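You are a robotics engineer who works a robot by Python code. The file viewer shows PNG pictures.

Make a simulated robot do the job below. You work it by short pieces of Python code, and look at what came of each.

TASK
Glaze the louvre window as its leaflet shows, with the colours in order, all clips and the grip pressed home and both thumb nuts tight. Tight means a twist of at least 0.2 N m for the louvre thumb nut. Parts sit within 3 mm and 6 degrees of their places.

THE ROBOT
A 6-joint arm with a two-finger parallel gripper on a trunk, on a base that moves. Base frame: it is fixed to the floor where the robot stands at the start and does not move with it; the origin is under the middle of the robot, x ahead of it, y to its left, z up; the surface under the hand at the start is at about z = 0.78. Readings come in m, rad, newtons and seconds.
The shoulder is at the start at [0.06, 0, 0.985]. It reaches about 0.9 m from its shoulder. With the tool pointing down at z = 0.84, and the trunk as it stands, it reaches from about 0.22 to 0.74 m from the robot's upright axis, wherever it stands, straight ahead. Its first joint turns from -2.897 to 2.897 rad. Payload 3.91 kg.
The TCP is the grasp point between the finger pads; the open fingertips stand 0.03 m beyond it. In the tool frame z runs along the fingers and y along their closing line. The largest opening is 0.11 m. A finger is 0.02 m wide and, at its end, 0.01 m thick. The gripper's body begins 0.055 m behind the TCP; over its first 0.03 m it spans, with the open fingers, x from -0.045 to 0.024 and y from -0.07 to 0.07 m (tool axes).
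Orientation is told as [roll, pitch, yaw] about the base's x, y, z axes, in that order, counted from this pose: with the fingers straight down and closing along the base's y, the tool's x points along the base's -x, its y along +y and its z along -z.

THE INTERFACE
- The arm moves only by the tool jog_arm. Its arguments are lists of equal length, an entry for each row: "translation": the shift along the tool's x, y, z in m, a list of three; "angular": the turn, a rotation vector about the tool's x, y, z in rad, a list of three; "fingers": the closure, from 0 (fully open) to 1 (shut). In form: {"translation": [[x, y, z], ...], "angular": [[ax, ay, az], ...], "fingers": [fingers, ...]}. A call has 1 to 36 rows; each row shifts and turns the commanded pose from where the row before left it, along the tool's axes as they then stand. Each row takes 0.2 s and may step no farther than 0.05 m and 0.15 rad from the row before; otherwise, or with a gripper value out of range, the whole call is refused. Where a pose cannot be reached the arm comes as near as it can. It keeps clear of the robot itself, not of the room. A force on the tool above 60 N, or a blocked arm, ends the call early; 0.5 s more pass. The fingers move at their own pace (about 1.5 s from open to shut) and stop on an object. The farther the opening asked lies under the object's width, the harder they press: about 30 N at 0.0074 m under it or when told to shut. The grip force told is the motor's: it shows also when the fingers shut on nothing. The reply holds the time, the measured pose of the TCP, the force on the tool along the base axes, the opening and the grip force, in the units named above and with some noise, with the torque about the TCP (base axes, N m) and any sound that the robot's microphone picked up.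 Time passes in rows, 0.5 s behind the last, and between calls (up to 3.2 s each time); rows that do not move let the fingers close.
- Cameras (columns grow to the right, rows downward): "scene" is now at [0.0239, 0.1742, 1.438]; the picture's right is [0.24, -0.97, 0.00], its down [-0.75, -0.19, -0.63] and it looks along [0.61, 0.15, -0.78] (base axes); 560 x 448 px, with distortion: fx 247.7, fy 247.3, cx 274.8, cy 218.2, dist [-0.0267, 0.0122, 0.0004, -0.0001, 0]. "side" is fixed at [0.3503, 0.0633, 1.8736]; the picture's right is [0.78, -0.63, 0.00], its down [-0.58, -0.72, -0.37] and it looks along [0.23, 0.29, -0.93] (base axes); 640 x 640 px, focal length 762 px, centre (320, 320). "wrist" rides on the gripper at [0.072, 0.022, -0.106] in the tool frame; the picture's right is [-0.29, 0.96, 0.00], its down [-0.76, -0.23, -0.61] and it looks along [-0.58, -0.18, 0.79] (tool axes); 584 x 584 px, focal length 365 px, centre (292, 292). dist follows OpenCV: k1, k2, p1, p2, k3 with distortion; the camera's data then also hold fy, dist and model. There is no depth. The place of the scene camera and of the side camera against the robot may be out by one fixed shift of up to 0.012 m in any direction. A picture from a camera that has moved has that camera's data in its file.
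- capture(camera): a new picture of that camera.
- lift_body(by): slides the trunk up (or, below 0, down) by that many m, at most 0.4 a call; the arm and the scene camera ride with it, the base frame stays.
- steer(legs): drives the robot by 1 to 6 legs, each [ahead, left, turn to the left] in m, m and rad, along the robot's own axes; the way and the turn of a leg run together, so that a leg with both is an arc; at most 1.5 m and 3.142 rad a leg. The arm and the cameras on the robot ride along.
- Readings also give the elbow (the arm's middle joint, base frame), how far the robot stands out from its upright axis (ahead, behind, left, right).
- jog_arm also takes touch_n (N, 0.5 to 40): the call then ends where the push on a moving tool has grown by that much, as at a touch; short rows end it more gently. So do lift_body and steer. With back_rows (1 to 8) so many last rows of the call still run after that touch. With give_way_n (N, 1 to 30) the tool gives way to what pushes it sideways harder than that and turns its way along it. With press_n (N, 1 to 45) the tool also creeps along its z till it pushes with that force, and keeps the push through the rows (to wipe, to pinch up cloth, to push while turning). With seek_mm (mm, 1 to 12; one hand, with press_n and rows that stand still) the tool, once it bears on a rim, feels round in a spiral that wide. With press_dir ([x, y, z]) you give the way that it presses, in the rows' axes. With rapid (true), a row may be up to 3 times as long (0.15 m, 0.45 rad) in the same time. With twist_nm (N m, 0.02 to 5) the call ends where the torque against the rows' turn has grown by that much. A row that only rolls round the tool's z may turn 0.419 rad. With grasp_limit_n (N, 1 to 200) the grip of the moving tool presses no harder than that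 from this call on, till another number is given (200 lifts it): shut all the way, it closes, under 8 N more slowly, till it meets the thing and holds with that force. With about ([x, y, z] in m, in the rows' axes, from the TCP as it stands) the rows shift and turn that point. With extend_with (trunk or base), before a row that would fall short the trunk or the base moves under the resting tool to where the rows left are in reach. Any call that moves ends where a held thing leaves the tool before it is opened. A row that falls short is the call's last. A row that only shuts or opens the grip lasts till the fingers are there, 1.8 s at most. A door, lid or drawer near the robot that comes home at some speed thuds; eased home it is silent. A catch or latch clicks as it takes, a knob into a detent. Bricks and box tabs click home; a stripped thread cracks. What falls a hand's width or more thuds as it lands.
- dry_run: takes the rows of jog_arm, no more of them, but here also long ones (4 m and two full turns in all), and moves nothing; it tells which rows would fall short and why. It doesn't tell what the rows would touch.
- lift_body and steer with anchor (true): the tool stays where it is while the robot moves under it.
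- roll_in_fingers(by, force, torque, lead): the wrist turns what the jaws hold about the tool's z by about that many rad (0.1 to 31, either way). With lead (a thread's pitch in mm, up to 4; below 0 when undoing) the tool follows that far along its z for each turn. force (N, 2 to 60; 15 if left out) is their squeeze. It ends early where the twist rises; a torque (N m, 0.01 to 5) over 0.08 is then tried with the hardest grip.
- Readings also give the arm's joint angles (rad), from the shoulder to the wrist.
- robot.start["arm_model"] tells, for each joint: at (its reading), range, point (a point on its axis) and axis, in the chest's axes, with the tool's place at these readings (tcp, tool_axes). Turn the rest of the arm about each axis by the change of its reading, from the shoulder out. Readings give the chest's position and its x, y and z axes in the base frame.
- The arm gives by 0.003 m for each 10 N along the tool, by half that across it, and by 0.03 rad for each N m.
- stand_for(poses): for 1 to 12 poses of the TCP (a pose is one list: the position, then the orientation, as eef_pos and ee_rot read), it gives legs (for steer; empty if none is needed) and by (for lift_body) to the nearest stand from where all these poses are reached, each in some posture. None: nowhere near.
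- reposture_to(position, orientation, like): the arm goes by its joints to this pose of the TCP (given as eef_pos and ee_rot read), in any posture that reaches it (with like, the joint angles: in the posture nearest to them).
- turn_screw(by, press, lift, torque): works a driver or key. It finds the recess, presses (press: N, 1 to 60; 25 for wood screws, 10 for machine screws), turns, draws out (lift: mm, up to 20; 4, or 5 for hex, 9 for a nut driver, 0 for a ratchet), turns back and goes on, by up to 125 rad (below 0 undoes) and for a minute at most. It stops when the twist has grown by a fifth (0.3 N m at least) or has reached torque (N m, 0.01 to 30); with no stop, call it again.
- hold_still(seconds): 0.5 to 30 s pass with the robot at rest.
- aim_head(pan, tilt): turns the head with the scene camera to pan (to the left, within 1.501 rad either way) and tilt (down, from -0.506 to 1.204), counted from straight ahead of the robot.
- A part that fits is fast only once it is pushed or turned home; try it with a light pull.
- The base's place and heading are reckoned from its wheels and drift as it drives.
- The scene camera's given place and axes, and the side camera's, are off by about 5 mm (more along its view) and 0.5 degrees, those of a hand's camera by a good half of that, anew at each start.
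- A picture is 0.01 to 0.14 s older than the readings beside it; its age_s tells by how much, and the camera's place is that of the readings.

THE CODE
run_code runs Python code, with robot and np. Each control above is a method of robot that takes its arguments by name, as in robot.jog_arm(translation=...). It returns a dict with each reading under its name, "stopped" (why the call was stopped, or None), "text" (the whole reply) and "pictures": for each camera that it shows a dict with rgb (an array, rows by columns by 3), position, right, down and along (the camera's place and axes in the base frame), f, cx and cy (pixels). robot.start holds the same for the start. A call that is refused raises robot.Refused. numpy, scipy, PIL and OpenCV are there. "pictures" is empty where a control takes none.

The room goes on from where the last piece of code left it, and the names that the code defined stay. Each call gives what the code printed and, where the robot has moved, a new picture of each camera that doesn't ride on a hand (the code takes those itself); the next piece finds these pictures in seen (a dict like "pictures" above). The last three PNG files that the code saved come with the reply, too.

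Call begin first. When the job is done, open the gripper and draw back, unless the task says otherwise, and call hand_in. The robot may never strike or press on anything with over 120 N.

Request:
begin()

```text
The code runs in /workdir/runs/start0.
time: 0.0
eef_pos: [0.3783, 0.124, 1.1447]
ee_rot: [0.0, 0.002, -0.003]
ft_force: [-0.6, 0.4, 0.0]
torque: [-0.01, 0.04, 0.01]
grip_width: 0.1101
grip_force: 0.0
joint angles: [-0.372, 0.094, 0.0, 1.393, 0.0, 1.656, 0.372]
elbow: [0.0634, 0.0042, 1.3496]
trunk travel left (down, up): [-0.425, 0.165]
robot x, y, heading: [0.0031, 0.0011, 0.002]
stands out: [0.429, 0.296, 0.296, 0.296]
chest position: [0.0015, 0.0007, 0.9836]
chest axes: [[1.0, 0.0, -0.0002], [0.0, 1.0, -0.0007], [0.0002, 0.0007, 1.0]]
head pan, tilt: [0.241, 0.888]
at 0 s; pictures: scene, side
```

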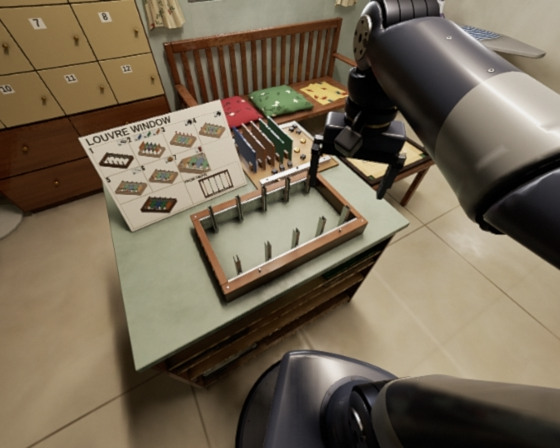

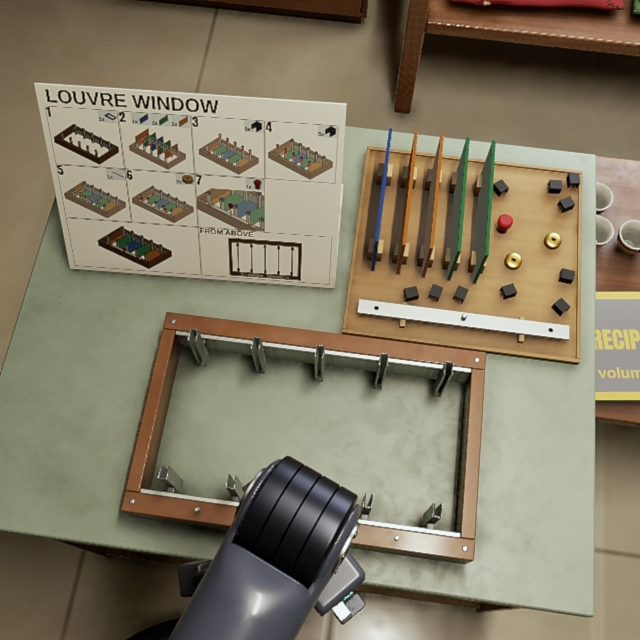

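```python
import numpy as np, cv2
from PIL import Image
for k,v in robot.start.items():
    if k!='pictures': print(k, v)
for c,p in robot.start['pictures'].items():
    print(c,{k:(v if k!='rgb' else v.shape) for k,v in p.items()})
im=robot.start['pictures']['side']['rgb']
Image.fromarray(im[70:300,25:360]).resize((1340,920),Image.LANCZOS).save('a.png')
Image.fromarray(im[110:380,330:610]).resize((1120,1080),Image.LANCZOS).save('b.png')
w=robot.capture(camera='wrist')
print({k:v for k,v in w.items() if k!='pictures'})
p=w['pictures']['wrist']
print({k:(v if k!='rgb' else v.shape) for k,v in p.items()})
Image.fromarray(p['rgb']).save('c.png')
```

```text
stopped None
text time: 0.0
eef_pos: [0.3783, 0.124, 1.1447]
ee_rot: [0.0, 0.002, -0.003]
ft_force: [-0.6, 0.4, 0.0]
torque: [-0.01, 0.04, 0.01]
grip_width: 0.1101
grip_force: 0.0
joint angles: [-0.372, 0.094, 0.0, 1.393, 0.0, 1.656, 0.372]
elbow: [0.0634, 0.0042, 1.3496]
trunk travel left (down, up): [-0.425, 0.165]
robot x, y, heading: [0.0031, 0.0011, 0.002]
stands out: [0.429, 0.296, 0.296, 0.296]
chest position: [0.0015, 0.0007, 0.9836]
chest axes: [[1.0, 0.0, -0.0002], [0.0, 1.0, -0.0007], [0.0002, 0.0007, 1.0]]
head pan, tilt: [0.241, 0.888]
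time 0.0
eef_pos [0.3783, 0.124, 1.1447]
ee_rot [0.0, 0.002, -0.003]
ft_force [-0.6, 0.4, 0.0]
torque [-0.01, 0.04, 0.01]
grip_width 0.1101
grip_force 0.0
joint angles [-0.372, 0.094, 0.0, 1.393, 0.0, 1.656, 0.372]
elbow [0.0634, 0.0042, 1.3496]
trunk travel left (down, up) [-0.425, 0.165]
robot x, y, heading [0.0031, 0.0011, 0.002]
stands out [0.429, 0.296, 0.296, 0.296]
chest position [0.0015, 0.0007, 0.9836]
chest axes [[1.0, 0.0, -0.0002], [0.0, 1.0, -0.0007], [0.0002, 0.0007, 1.0]]
head pan, tilt [0.241, 0.888]
arm_model {'at': [-0.37106, 0.09372, 0.0, 1.39277, 0.00052, 1.65579, 0.37263], 'range': [[-2.86234, 2.86234], [-1.46608, 2.05949], [0.0, 0.0], [0.03491, 2.6529], [-2.86234, 2.86234], [-2.00713, 2.00713], [-3.00197, 3.00197]], 'point': [[0.0598, -0.0005, -0.1655], [0.0598, -0.0006, 0.0002], [0.0693, 0.003, 0.1089], [0.0636, 0.0006, 0.3654], [0.1658, 0.0404, 0.3446], [0.378, 0.1229, 0.3639], [0.3779, 0.123, 0.2939]], 'axis': [[0.0002, 0.0007, -1.0], [-0.3625, 0.932, 0.0005], [0.0, 0.0, 0.0], [-0.3625, 0.932, 0.0005], [0.9286, 0.3612, 0.0846], [-0.3626, 0.932, 0.001], [-0.0005, 0.0008, -1.0]], 'slides': [False, False, False, False, False, False, False], 'tcp': [0.3779, 0.1231, 0.1589], 'tool_axes': [[-1.0, 0.0016, 0.0005], [0.0016, 1.0, 0.0008], [-0.0005, 0.0008, -1.0]]}
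scene {'position': array([0.0239, 0.1742, 1.438 ]), 'right': array([ 2.380e-01, -9.713e-01,  6.000e-04]), 'down': array([-0.7539, -0.1851, -0.6303]), 'along': array([ 0.6123,  0.1496, -0.7763]), 'f': 247.7, 'cx': 274.8, 'cy': 218.2, 'fy': 247.3, 'dist': array([-0.0267,  0.0122,  0.0004, -0.0001,  0.    ]), 'model': 'radial', 'age_s': 0.04, 'rgb': (448, 560, 3)}
wrist {'position': array([0.3061, 0.1463, 1.2496]), 'right': array([ 0.2915,  0.9566, -0.0017]), 'down': array([ 0.7598, -0.2303,  0.608 ]), 'along': array([ 0.5812, -0.1786, -0.7939]), 'f': 364.7, 'cx': 292.0, 'cy': 292.0, 'age_s': 0.04, 'rgb': (584, 584, 3)}
side {'position': array([0.3503, 0.0633, 1.8736]), 'right': array([ 0.778 , -0.6283,  0.    ]), 'down': array([-0.5832, -0.7222, -0.3719]), 'along': array([ 0.2336,  0.2893, -0.9283]), 'f': 762.1, 'cx': 320.0, 'cy': 320.0, 'age_s': 0.12, 'rgb': (640, 640, 3)}
{'stopped': None, 'text': 'taken', 'taken': ''}
{'position': array([0.3061, 0.1463, 1.2496]), 'right': array([ 0.2915,  0.9566, -0.0017]), 'down': array([ 0.7598, -0.2303,  0.608 ]), 'along': array([ 0.5812, -0.1786, -0.7939]), 'f': 364.7, 'cx': 292.0, 'cy': 292.0, 'age_s': 0.04, 'rgb': (584, 584, 3)}
at 0 s; pictures: a.png, b.png, c.png
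```

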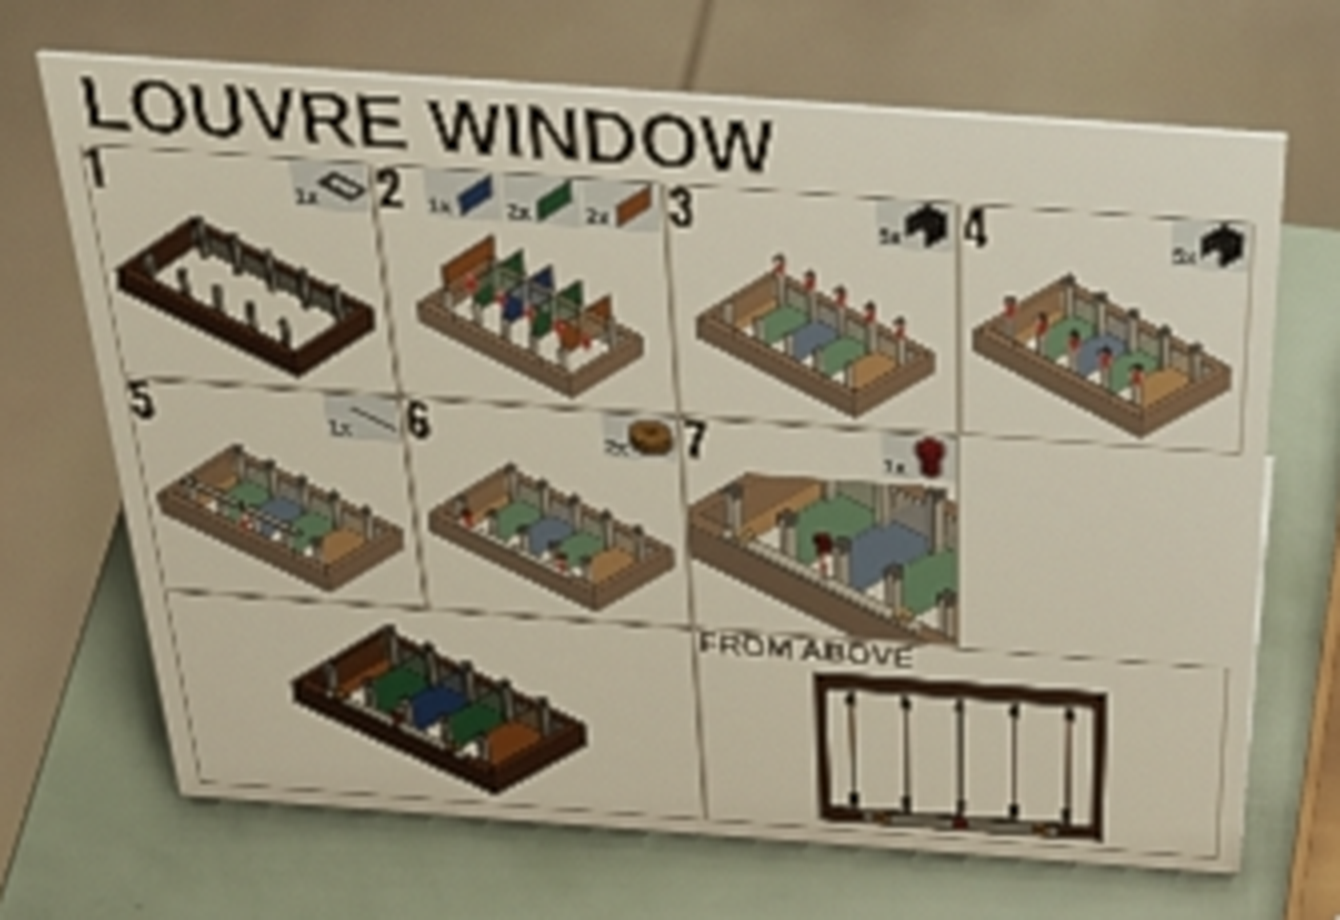

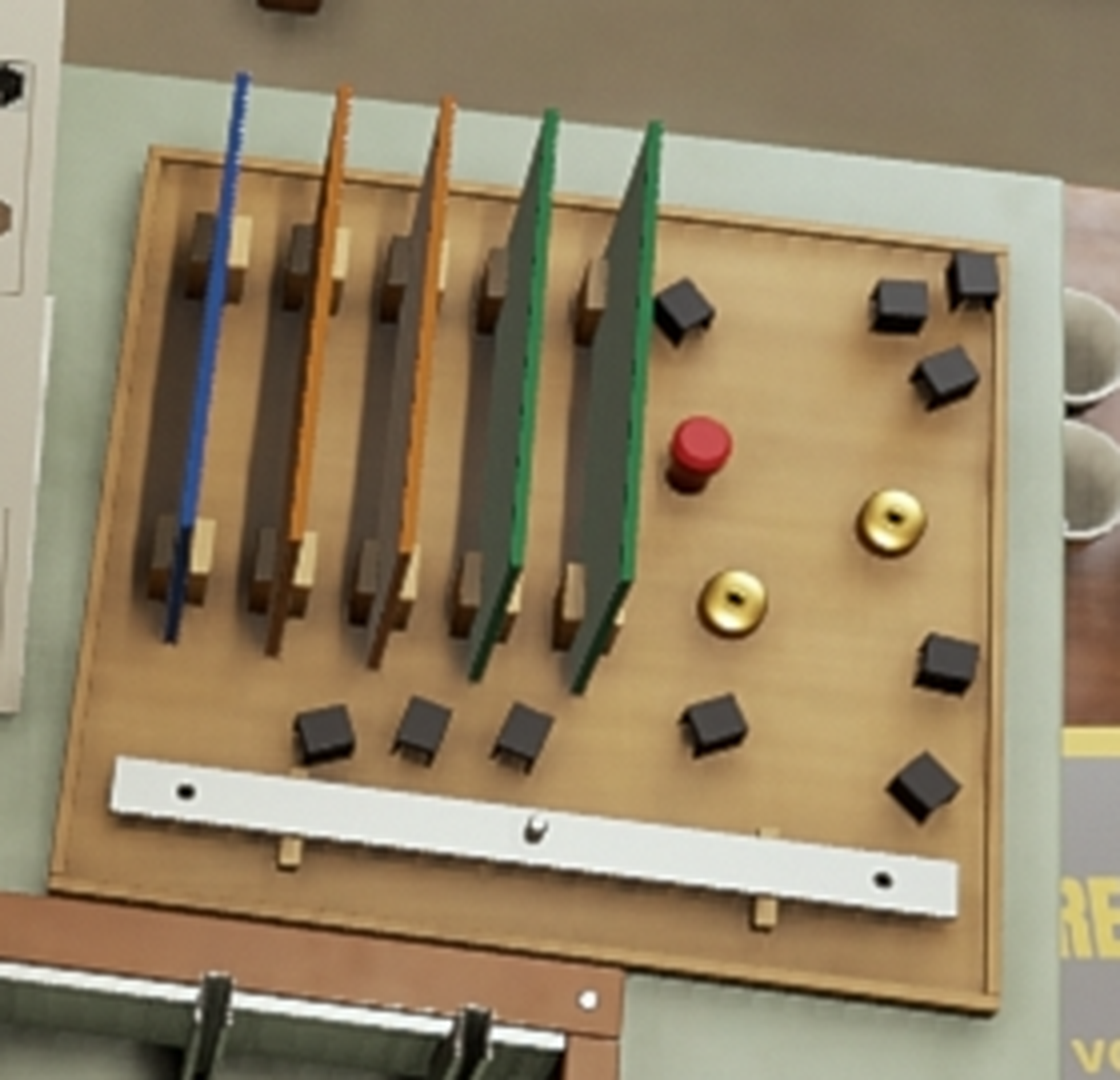

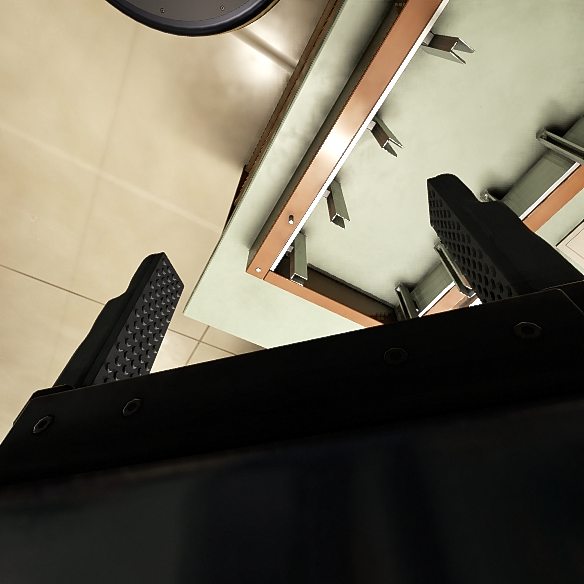

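```python
import numpy as np, cv2, json, pickle, os
from PIL import Image, ImageDraw
from scipy.spatial.transform import Rotation as Rot
np.set_printoptions(precision=4, suppress=True, linewidth=160)
R0=np.diag([-1.,1.,-1.])
def rpy2R(rpy): return Rot.from_euler('xyz',rpy).as_matrix()@R0
def R2rpy(R): return Rot.from_matrix(R@R0.T).as_euler('xyz')
def ray(p,u,v):
    x=(u-p['cx'])/p['f']; y=(v-p['cy'])/p.get('fy',p['f'])
    if 'dist' in p:
        K=np.array([[p['f'],0,p['cx']],[0,p.get('fy',p['f']),p['cy']],[0,0,1]])
        x,y=cv2.undistortPoints(np.array([[[u,v]]],float),K,np.array(p['dist']))[0,0]
    d=np.array(p['right'])*x+np.array(p['down'])*y+np.array(p['along'])
    return np.array(p['position']),d/np.linalg.norm(d)
def onz(p,u,v,z):
    o,d=ray(p,u,v); return o+d*(z-o[2])/d[2]
def proj(p,X):
    X=np.atleast_2d(X)-np.array(p['position'])
    x=X@p['right'];y=X@p['down'];z=X@p['along']
    x=x/z;y=y/z
    if 'dist' in p:
        k1,k2,p1,p2,k3=p['dist'];r2=x*x+y*y;s=1+k1*r2+k2*r2*r2
        x,y=x*s+2*p1*x*y+p2*(r2+2*x*x),y*s+p1*(r2+2*y*y)+2*p2*x*y
    return np.stack([p['cx']+p['f']*x,p['cy']+p.get('fy',p['f'])*y],-1)
def tri(obs):
    A=np.zeros((3,3));b=np.zeros(3)
    for p,u,v in obs:
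        o,d=ray(p,u,v);M=np.eye(3)-np.outer(d,d);A+=M;b+=M@o
    X=np.linalg.solve(A,b)
    return X,[ (proj(p,X)[0]-[u,v]).round(1) for p,u,v in obs]
S0=robot.start['pictures']['side'];C0=robot.start['pictures']['scene'];W0=p
for n,(u,v,z) in dict(fr_FL=(167,313,.82),fr_FR=(486,353,.82),fr_NR=(474,560,.82),fr_NL=(122,511,.82),trayFL=(367,147,.785),trayFR=(582,172,.785),trayNR=(579,362,.785),trayNL=(343,332,.785),
    leafBL=(70,269,.78),leafBR=(335,288,.78),tabNR=(594,614,.78),tabFR=(596,155,.78),tabNL=(0,532,.78)).items():
    print(n,onz(S0,u,v,z))
print(tri([(S0,122,511),(W0,246,272),(C0,223,297)]))
print(tri([(S0,133,501),(W0,259,270)]))
print(tri([(S0,35,83),(C0,79,138)]))
print(tri([(S0,347,103),(C0,219,100)]))
print(tri([(S0,70,269),(C0,131,231)]))
```

```text
fr_FL [0.4446 0.5441 0.82  ]
fr_FR [0.7718 0.1985 0.82  ]
fr_NR [ 0.5591 -0.0023  0.82  ]
fr_NL [0.232  0.3434 0.82  ]
trayFL [0.8843 0.598  0.785 ]
trayFR [1.1315 0.3349 0.785 ]
trayNR [0.8848 0.1046 0.785 ]
trayNL [0.6392 0.3651 0.785 ]
leafBL [0.3714 0.7215 0.78  ]
leafBR [0.6779 0.4315 0.78  ]
tabNR [ 0.6445 -0.1563  0.78  ]
tabFR [1.178  0.3447 0.78  ]
tabNL [0.0797 0.4366 0.78  ]
(array([0.2076, 0.2076, 1.2928]), [array([-82.6,  80.4]), array([-60.2, 243.1]), array([  63.9, -135.8])])
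(array([0.2815, 0.1884, 1.322 ]), [array([-2.2, 40.9]), array([-118.4,  -49.8])])
(array([0.4717, 0.8246, 1.0566]), [array([-5.5, -2.7]), array([3.4, 0.7])])
(array([0.7783, 0.5439, 1.0491]), [array([-3.5, -3.1]), array([1.8, 0.7])])
(array([0.3669, 0.7194, 0.8012]), [array([-5.9, -3.3]), array([3.5, 0.3])])
at 0 s; pictures: none, as the robot has not moved
```

```python
ims=[];HP=[]
for pan,tilt in [(-1.3,0.9),(-0.45,0.9),(0.6,1.1),(1.45,0.9)]:
    r=robot.aim_head(pan=pan,tilt=tilt)
    q=robot.capture(camera='scene')['pictures']['scene'];HP.append(q);ims.append(q['rgb'])
print(r['text'])
Image.fromarray(np.vstack([np.hstack(ims[:2]),np.hstack(ims[2:])])).resize((1680,1344),Image.LANCZOS).save('a.png')
```

```text
time: 6.9
eef_pos: [0.3786, 0.1238, 1.1443]
ee_rot: [-0.001, 0.002, -0.003]
ft_force: [0.4, 0.3, -0.2]
torque: [-0.01, 0.03, 0.02]
grip_width: 0.1101
grip_force: 0.0
joint angles: [-0.37, 0.094, 0.0, 1.393, 0.0, 1.655, 0.372]
elbow: [0.0634, 0.0042, 1.3496]
trunk travel left (down, up): [-0.425, 0.165]
robot x, y, heading: [0.0031, 0.0011, 0.002]
stands out: [0.429, 0.296, 0.296, 0.296]
chest position: [0.0015, 0.0008, 0.9836]
chest axes: [[1.0, 0.0, -0.0002], [0.0, 1.0, -0.0007], [0.0002, 0.0007, 1.0]]
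head pan, tilt: [1.45, 0.899]
at 7 s; pictures: scene, side, a.png
```

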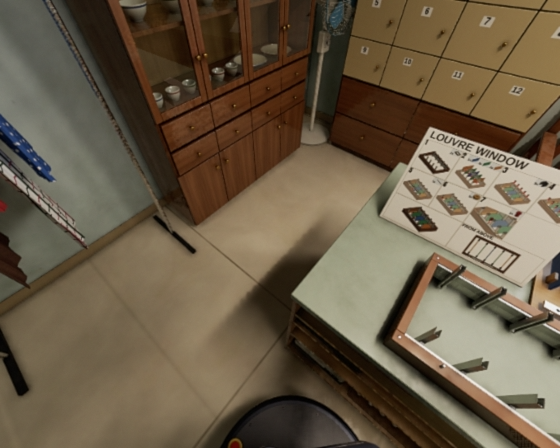

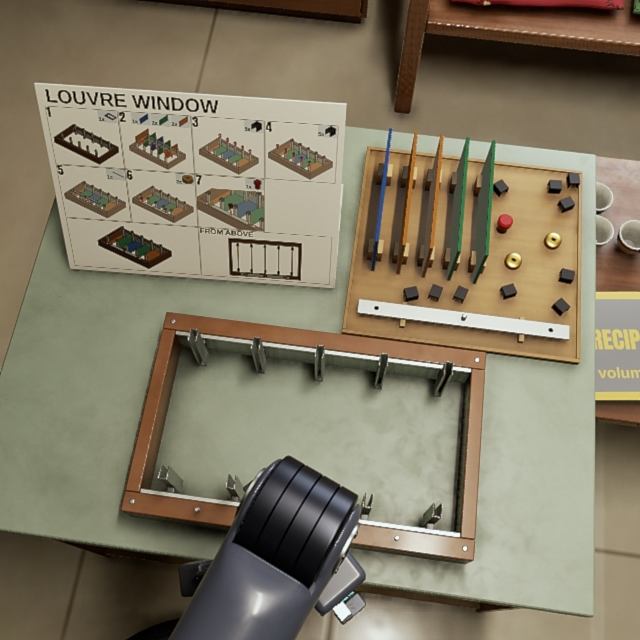

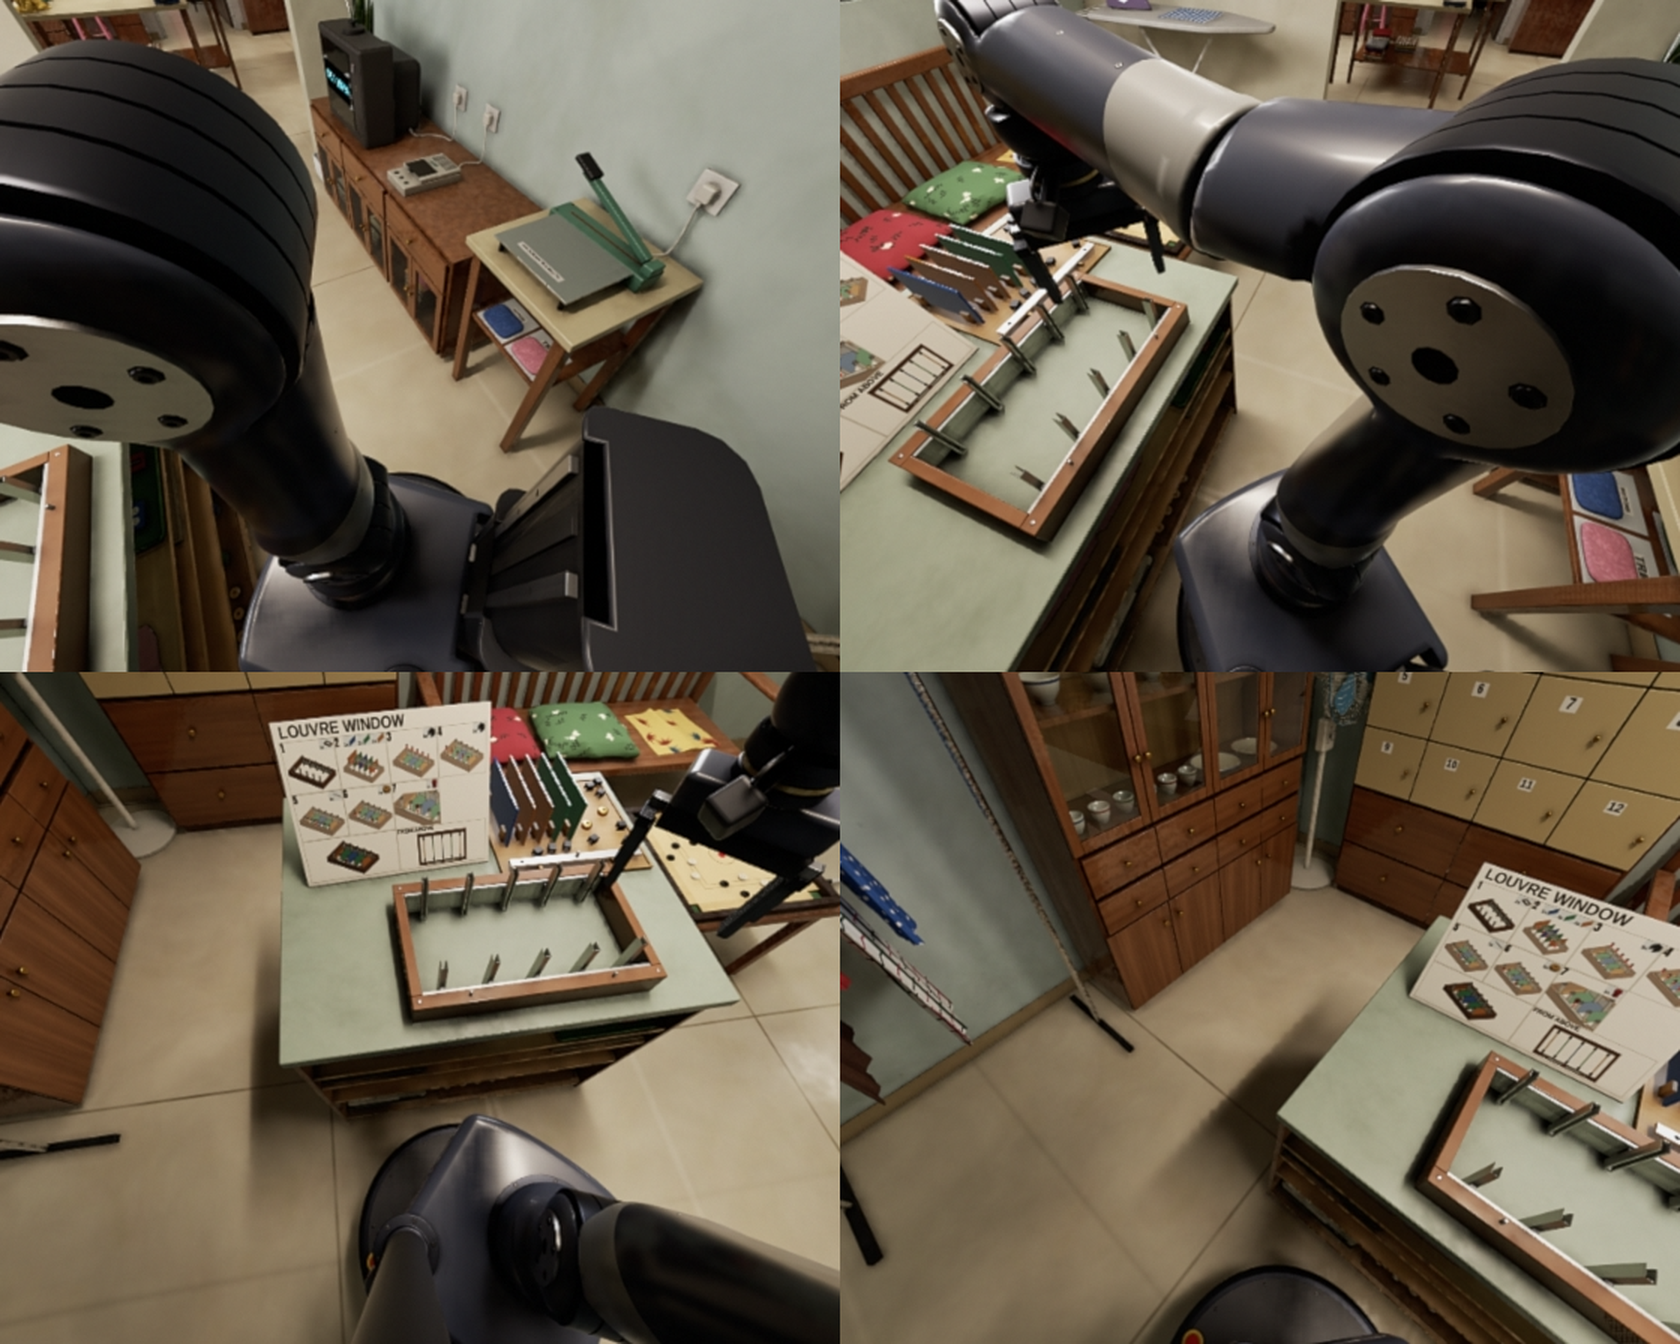

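```python
TH=np.radians(43.4)
Av=np.array([np.sin(TH),-np.cos(TH),0]);Bv=np.array([np.cos(TH),np.sin(TH),0]);Zv=np.array([0,0,1.])
def ortho(p,o,ex,ey,xr,yr,res,interp=cv2.INTER_CUBIC):
    xs=np.arange(xr[0],xr[1],res);ys=np.arange(yr[1],yr[0],-res)
    XX,YY=np.meshgrid(xs,ys)
    P=np.array(o)+XX[...,None]*ex+YY[...,None]*ey
    uv=proj(p,P.reshape(-1,3)).reshape(*XX.shape,2).astype(np.float32)
    dz=(P-p['position'])@p['along']; dn=np.linalg.norm(P-p['position'],axis=-1)
    uv[dz<0.5*dn]=-10
    return cv2.remap(p['rgb'],uv[...,0],uv[...,1],interp)
def grid(im,xr,yr,res,step,col=(0,255,255),lab=1):
    I=Image.fromarray(im).convert('RGBA');O=Image.new('RGBA',I.size,(0,0,0,0));d=ImageDraw.Draw(O)
    for x in np.arange(np.ceil(xr[0]/step)*step,xr[1],step):
        u=(x-xr[0])/res;d.line([(u,0),(u,I.size[1])],fill=col+(70,));d.text((u+2,2),'%g'%round(x*lab,4),fill=(255,255,0,255))
    for y in np.arange(np.ceil(yr[0]/step)*step,yr[1],step):
        v=(yr[1]-y)/res;d.line([(0,v),(I.size[0],v)],fill=col+(70,));d.text((2,v+2),'%g'%round(y*lab,4),fill=(255,255,0,255))
    return np.array(Image.alpha_composite(I,O).convert('RGB'))
xr=(-1.3,1.9);yr=(-1.0,2.0)
o=[grid(ortho(q,[0,0,0],Av,Bv,xr,yr,0.004),xr,yr,0.004,0.25) for q in [HP[0],C0,HP[2],HP[3]]]
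Image.fromarray(np.vstack([np.hstack(o[:2]),np.hstack(o[2:])])).save('a.png')
print(robot.start['arm_model']['range'])
print([m for m in dir(robot) if not m.startswith('_')])
```

```text
[[-2.86234, 2.86234], [-1.46608, 2.05949], [0.0, 0.0], [0.03491, 2.6529], [-2.86234, 2.86234], [-2.00713, 2.00713], [-3.00197, 3.00197]]
['Refused', 'start']
at 7 s; pictures: a.png
```

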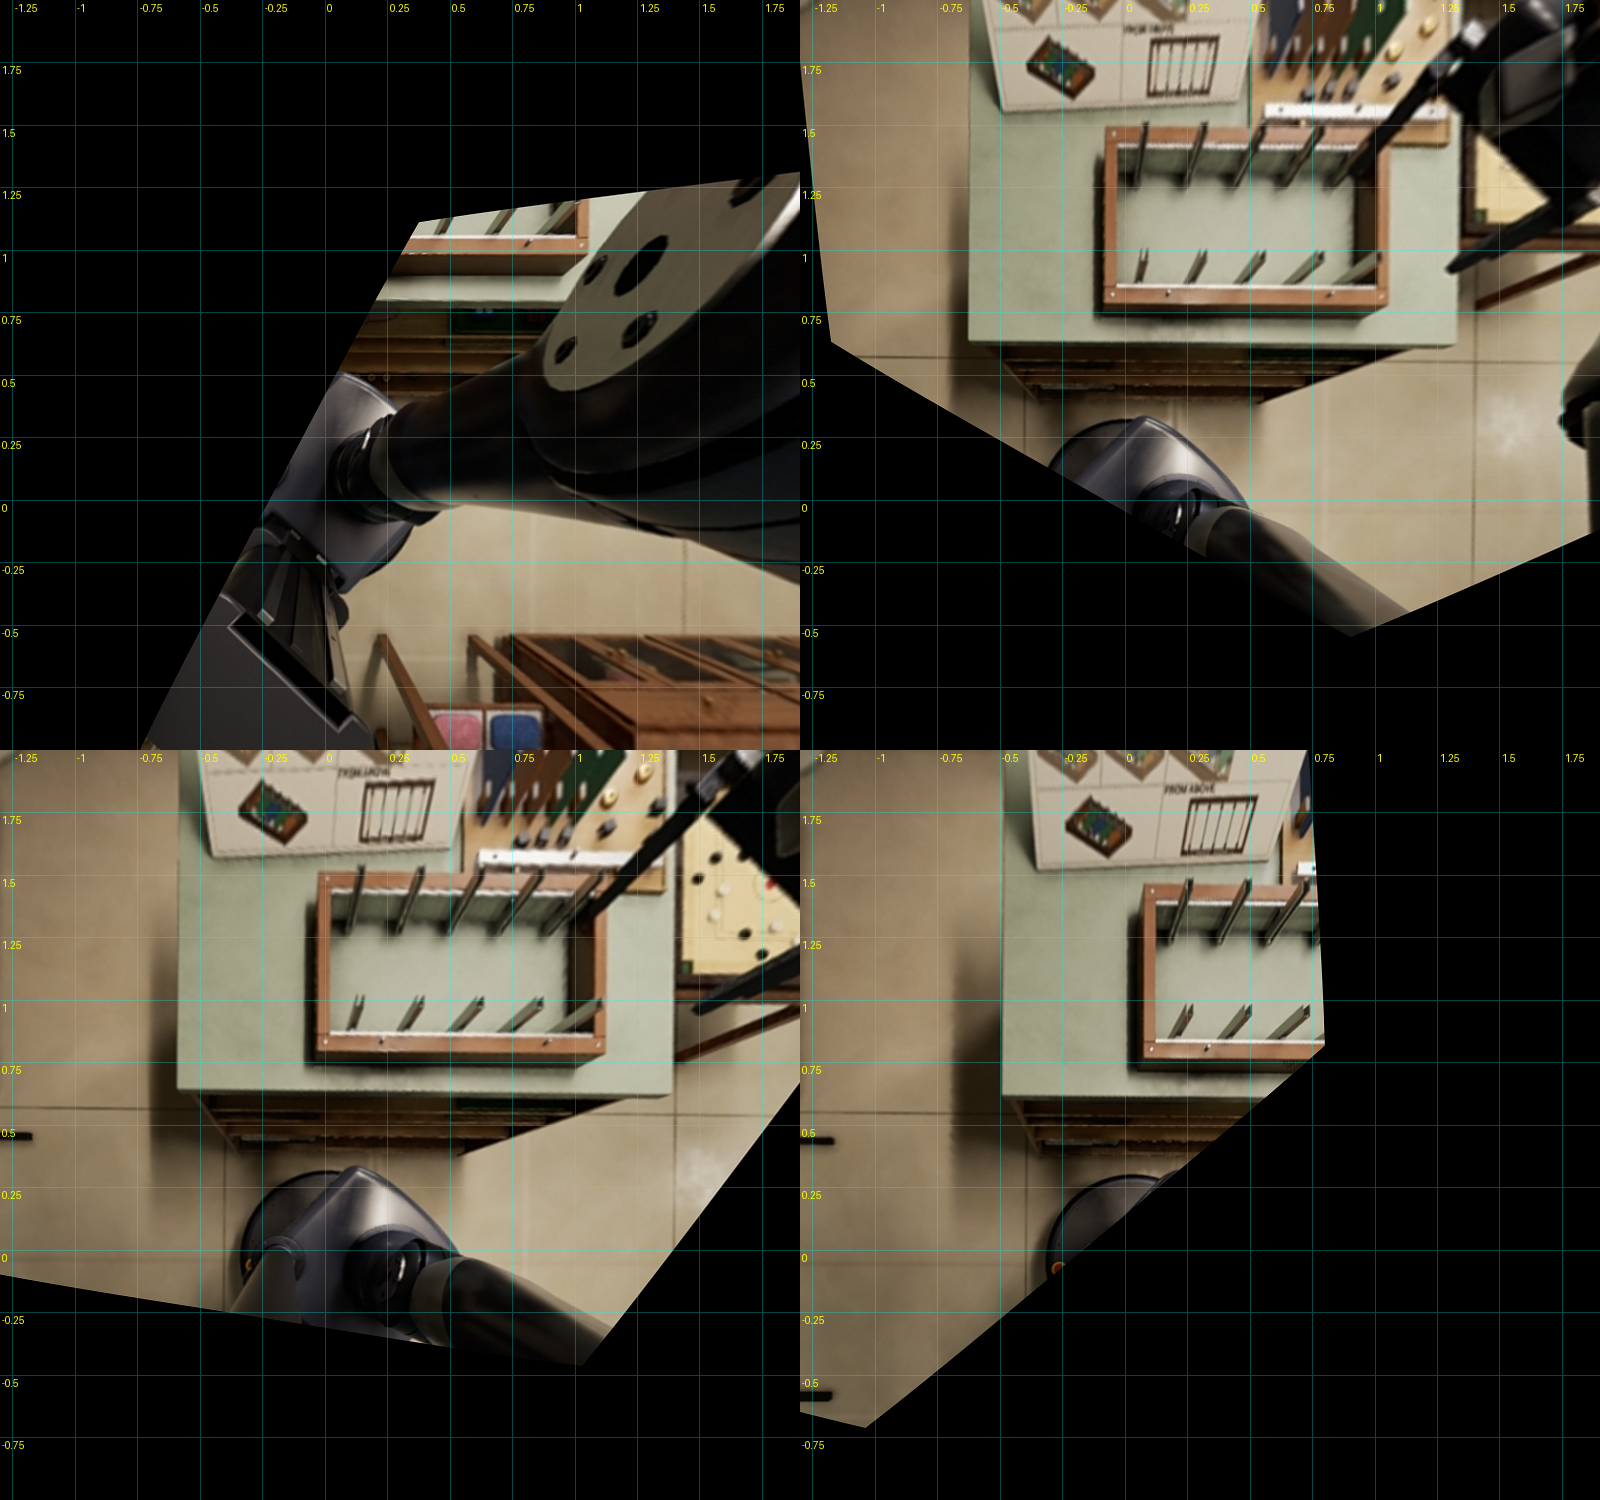

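```python
T=np.stack([Av,Bv,Zv],1)   # table axes -> base
def ab(X): return np.asarray(X)@T
def W(a,b,z): return T@np.array([a,b,z])
last={}
def upd(r):
    global last
    if 'eef_pos' in r: last=r
    return r
def pose(): return np.array(last['eef_pos']),rpy2R(last['ee_rot'])
def show(r=None):
    r=r or last
    p_,R_=np.array(r['eef_pos']),rpy2R(r['ee_rot'])
    print('t%.0f'%r['time'],'abz',ab(p_),'rpy',np.degrees(Rot.from_matrix(T.T@R_@R0.T).as_euler('xyz')).round(1),'F',ab(r['ft_force']).round(1),'M',ab(r['torque']).round(2),'w',r['grip_width'],r['grip_force'],'stop',r['stopped'], extra(r))
STD={'time','eef_pos','ee_rot','ft_force','torque','grip_width','grip_force','joint angles','elbow','trunk travel left (down, up)','robot x, y, heading','stands out','chest position','chest axes','head pan, tilt'}
def extra(r): return ' | '.join(l for l in r['text'].split('\n') if l.split(':')[0] not in STD)
FING=0.0
def rows_to(p0,Ra,p1,Rb,v,w,n=None):
    rv=Rot.from_matrix(Ra.T@Rb).as_rotvec();dp=p1-p0
    n=n or max(1,int(np.ceil(max(np.linalg.norm(dp)/v,np.linalg.norm(rv)/w)-1e-9)))
    tr=[];an=[];Rc=Ra.copy()
    for i in range(n):
        tr.append((Rc.T@dp/n).tolist());an.append((rv/n).tolist());Rc=Rc@Rot.from_rotvec(rv/n).as_matrix()
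    return tr,an
def dry(p1,Rb):
    p0,Ra=pose();tr,an=rows_to(p0,Ra,p1,Rb,0.05,0.15)
    if len(tr)>36: tr,an=rows_to(p0,Ra,p1,Rb,0,0,36)
    return robot.dry_run(translation=tr,angular=an,fingers=[FING]*len(tr))['text']
def goto(p1=None,Rb=None,f=None,v=0.03,w=0.12,still=0,**kw):
    global FING
    if f is not None: FING=f
    p0,Ra=pose()
    p1=p0 if p1 is None else np.array(p1,float);Rb=Ra if Rb is None else Rb
    tr,an=rows_to(p0,Ra,p1,Rb,v,w)
    tr+=[[0,0,0]]*still;an+=[[0,0,0]]*still
    for i in range(0,len(tr),36):
        r=upd(robot.jog_arm(translation=tr[i:i+36],angular=an[i:i+36],fingers=[FING]*len(tr[i:i+36]),**kw))
        if r['stopped']: break
    return r
def Rt(yaw=0,pitch=0,roll=0):
    # table-frame: yaw 0 => tool x toward -b (camera on the robot's side), closing along a ; pitch>0 leans fingers toward tool -x (away)
    B=np.stack([Bv,-Av,Zv],1)@R0
    return Rot.from_euler('z',np.radians(yaw)).as_matrix()@B@Rot.from_euler('y',-np.radians(pitch)).as_matrix()@Rot.from_euler('x',np.radians(roll)).as_matrix()
def cap(c='wrist'):
    q=robot.capture(camera=c)['pictures'][c];q['tcp']=pose();return q
r=upd(robot.aim_head(pan=0.7,tilt=0.9))
p0,Ra=pose()
q=cap()
camt=Ra.T@(q['position']-p0);camR=Ra.T@np.stack([q['right'],q['down'],q['along']],1)
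print(camt,camR)
Rl=Rt(17,38)
print(ab(Rl[:,2]),ab(Rl@camR[:,2]),ab(Rl@camR[:,0]))
pl=W(-0.05,0.57,1.10)-Rl@camt
print(ab(pl));print(dry(pl,Rl))
```

```text
[ 0.0724  0.0221 -0.1049] [[-0.2886 -0.7594 -0.5831]
 [ 0.9575 -0.2282 -0.1766]
 [ 0.0009 -0.6093  0.7929]]
[-0.18    0.5888 -0.788 ] [-0.1082  0.9579 -0.2658] [-0.9823 -0.0619  0.177 ]
[-0.0644  0.6927  1.0619]
every row is in reach
at 8 s; pictures: scene, side
```

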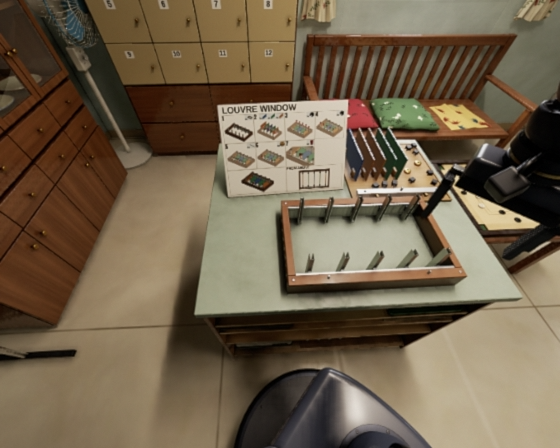

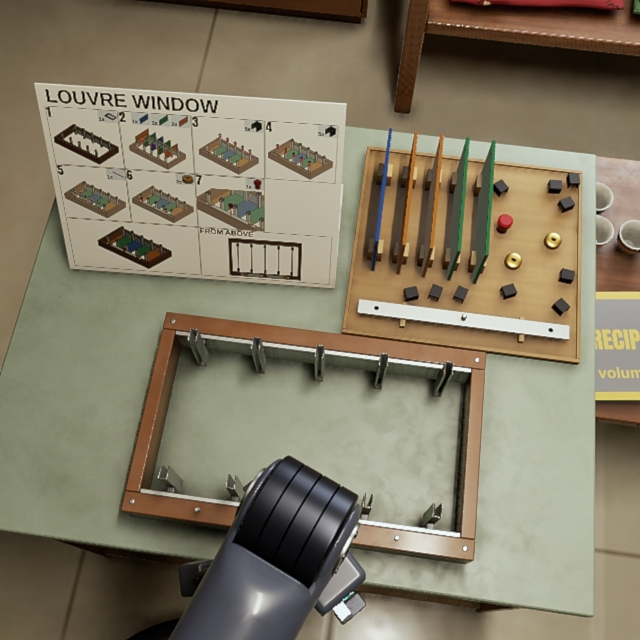

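```python
Rl=Rt(10,45)
pl=W(-0.05,0.58,1.11)-Rl@camt
print(ab(pl),dry(pl,Rl))
r=goto(pl,Rl);show()
q=cap();L1=q
Image.fromarray(q['rgb'][::-1,::-1]).resize((1168,1168),Image.LANCZOS).save('a.png')
```

```text
[-0.05    0.7073  1.087 ] every row is in reach
t12 abz [-0.0504  0.706   1.0878] rpy [ -0.1 -45.  100.1] F [ 0.3  0.5 -0.9] M [ 0.04 -0.01  0.02] w 0.1101 0.0 stop None joints allow a turn about the tool's z of: [2.967, -2.793]
at 12 s; pictures: scene, side, a.png
```

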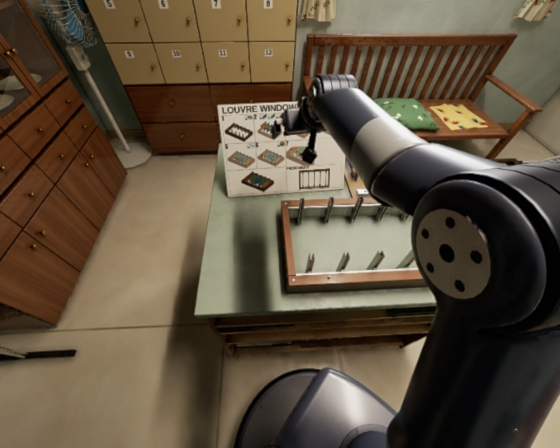

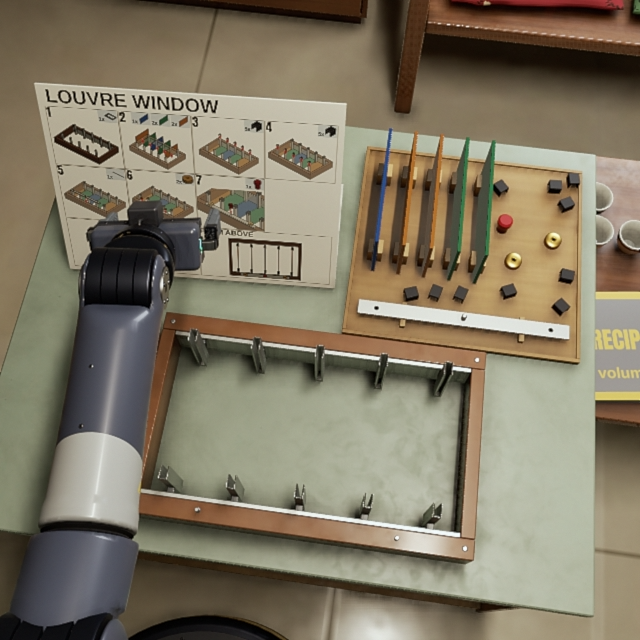

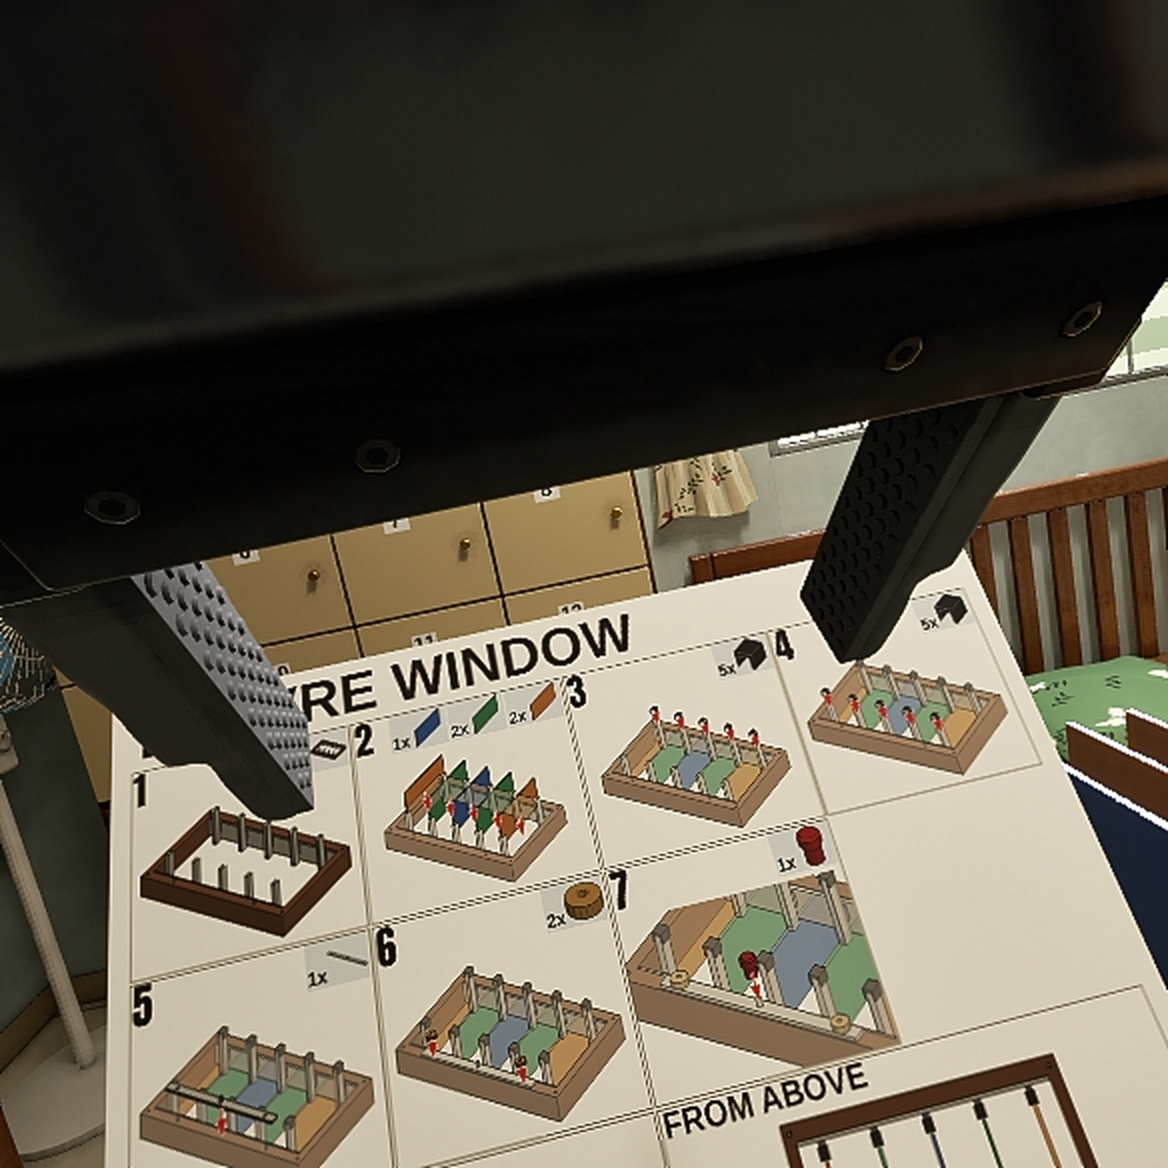

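```python
LV=[]
for a,b,z in [(-0.13,0.78,1.03),(0.02,0.785,1.03),(0.03,0.74,0.96),(-0.13,0.735,0.96)]:
    r=goto(W(a,b,z),Rl);show();LV.append(cap())
lo=W(-0.24,0.765,0.785);lx=W(0.409,0.024,0);lx/=np.linalg.norm(lx);ly=W(-0.02,0.147,0.27);ly-=lx*(ly@lx);ly/=np.linalg.norm(ly)
o=[ortho(q,lo,lx,ly,(-0.03,0.43),(-0.02,0.32),0.0003) for q in LV]
Image.fromarray(o[0][:800,:1000]).resize((1500,1200),Image.LANCZOS).save('a.png')
Image.fromarray(o[1][:900,500:]).resize((1500,1300),Image.LANCZOS).save('b.png')
Image.fromarray(np.hstack([o[3][400:,:750],o[2][400:,750:]])).save('c.png')
```

```text
t14 abz [-0.1312  0.778   1.0304] rpy [  0.1 -45.  100.1] F [-0.3 -0.1 -0.7] M [-0.01 -0.04  0.04] w 0.1101 0.1 stop None joints allow a turn about the tool's z of: [2.793, -2.967]
t16 abz [0.0205 0.7859 1.0275] rpy [  0.2 -45.  100.1] F [0.1 0.3 1.1] M [0.   0.   0.05] w 0.1101 0.0 stop None joints allow a turn about the tool's z of: [3.142, -2.618]
t17 abz [0.0294 0.7394 0.9618] rpy [ -0.1 -45.   99.6] F [ 0.   0.8 -0.8] M [-0.01 -0.   -0.03] w 0.1101 0.1 stop None joints allow a turn about the tool's z of: [3.316, -2.618]
t18 abz [-0.1295  0.7352  0.9602] rpy [ -0.1 -44.9 100.2] F [ 0.2  0.4 -0.7] M [ 0.02 -0.01  0.05] w 0.1101 0.1 stop None joints allow a turn about the tool's z of: [2.793, -3.142]
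at 18 s; pictures: scene, side, a.png, b.png, c.png
```

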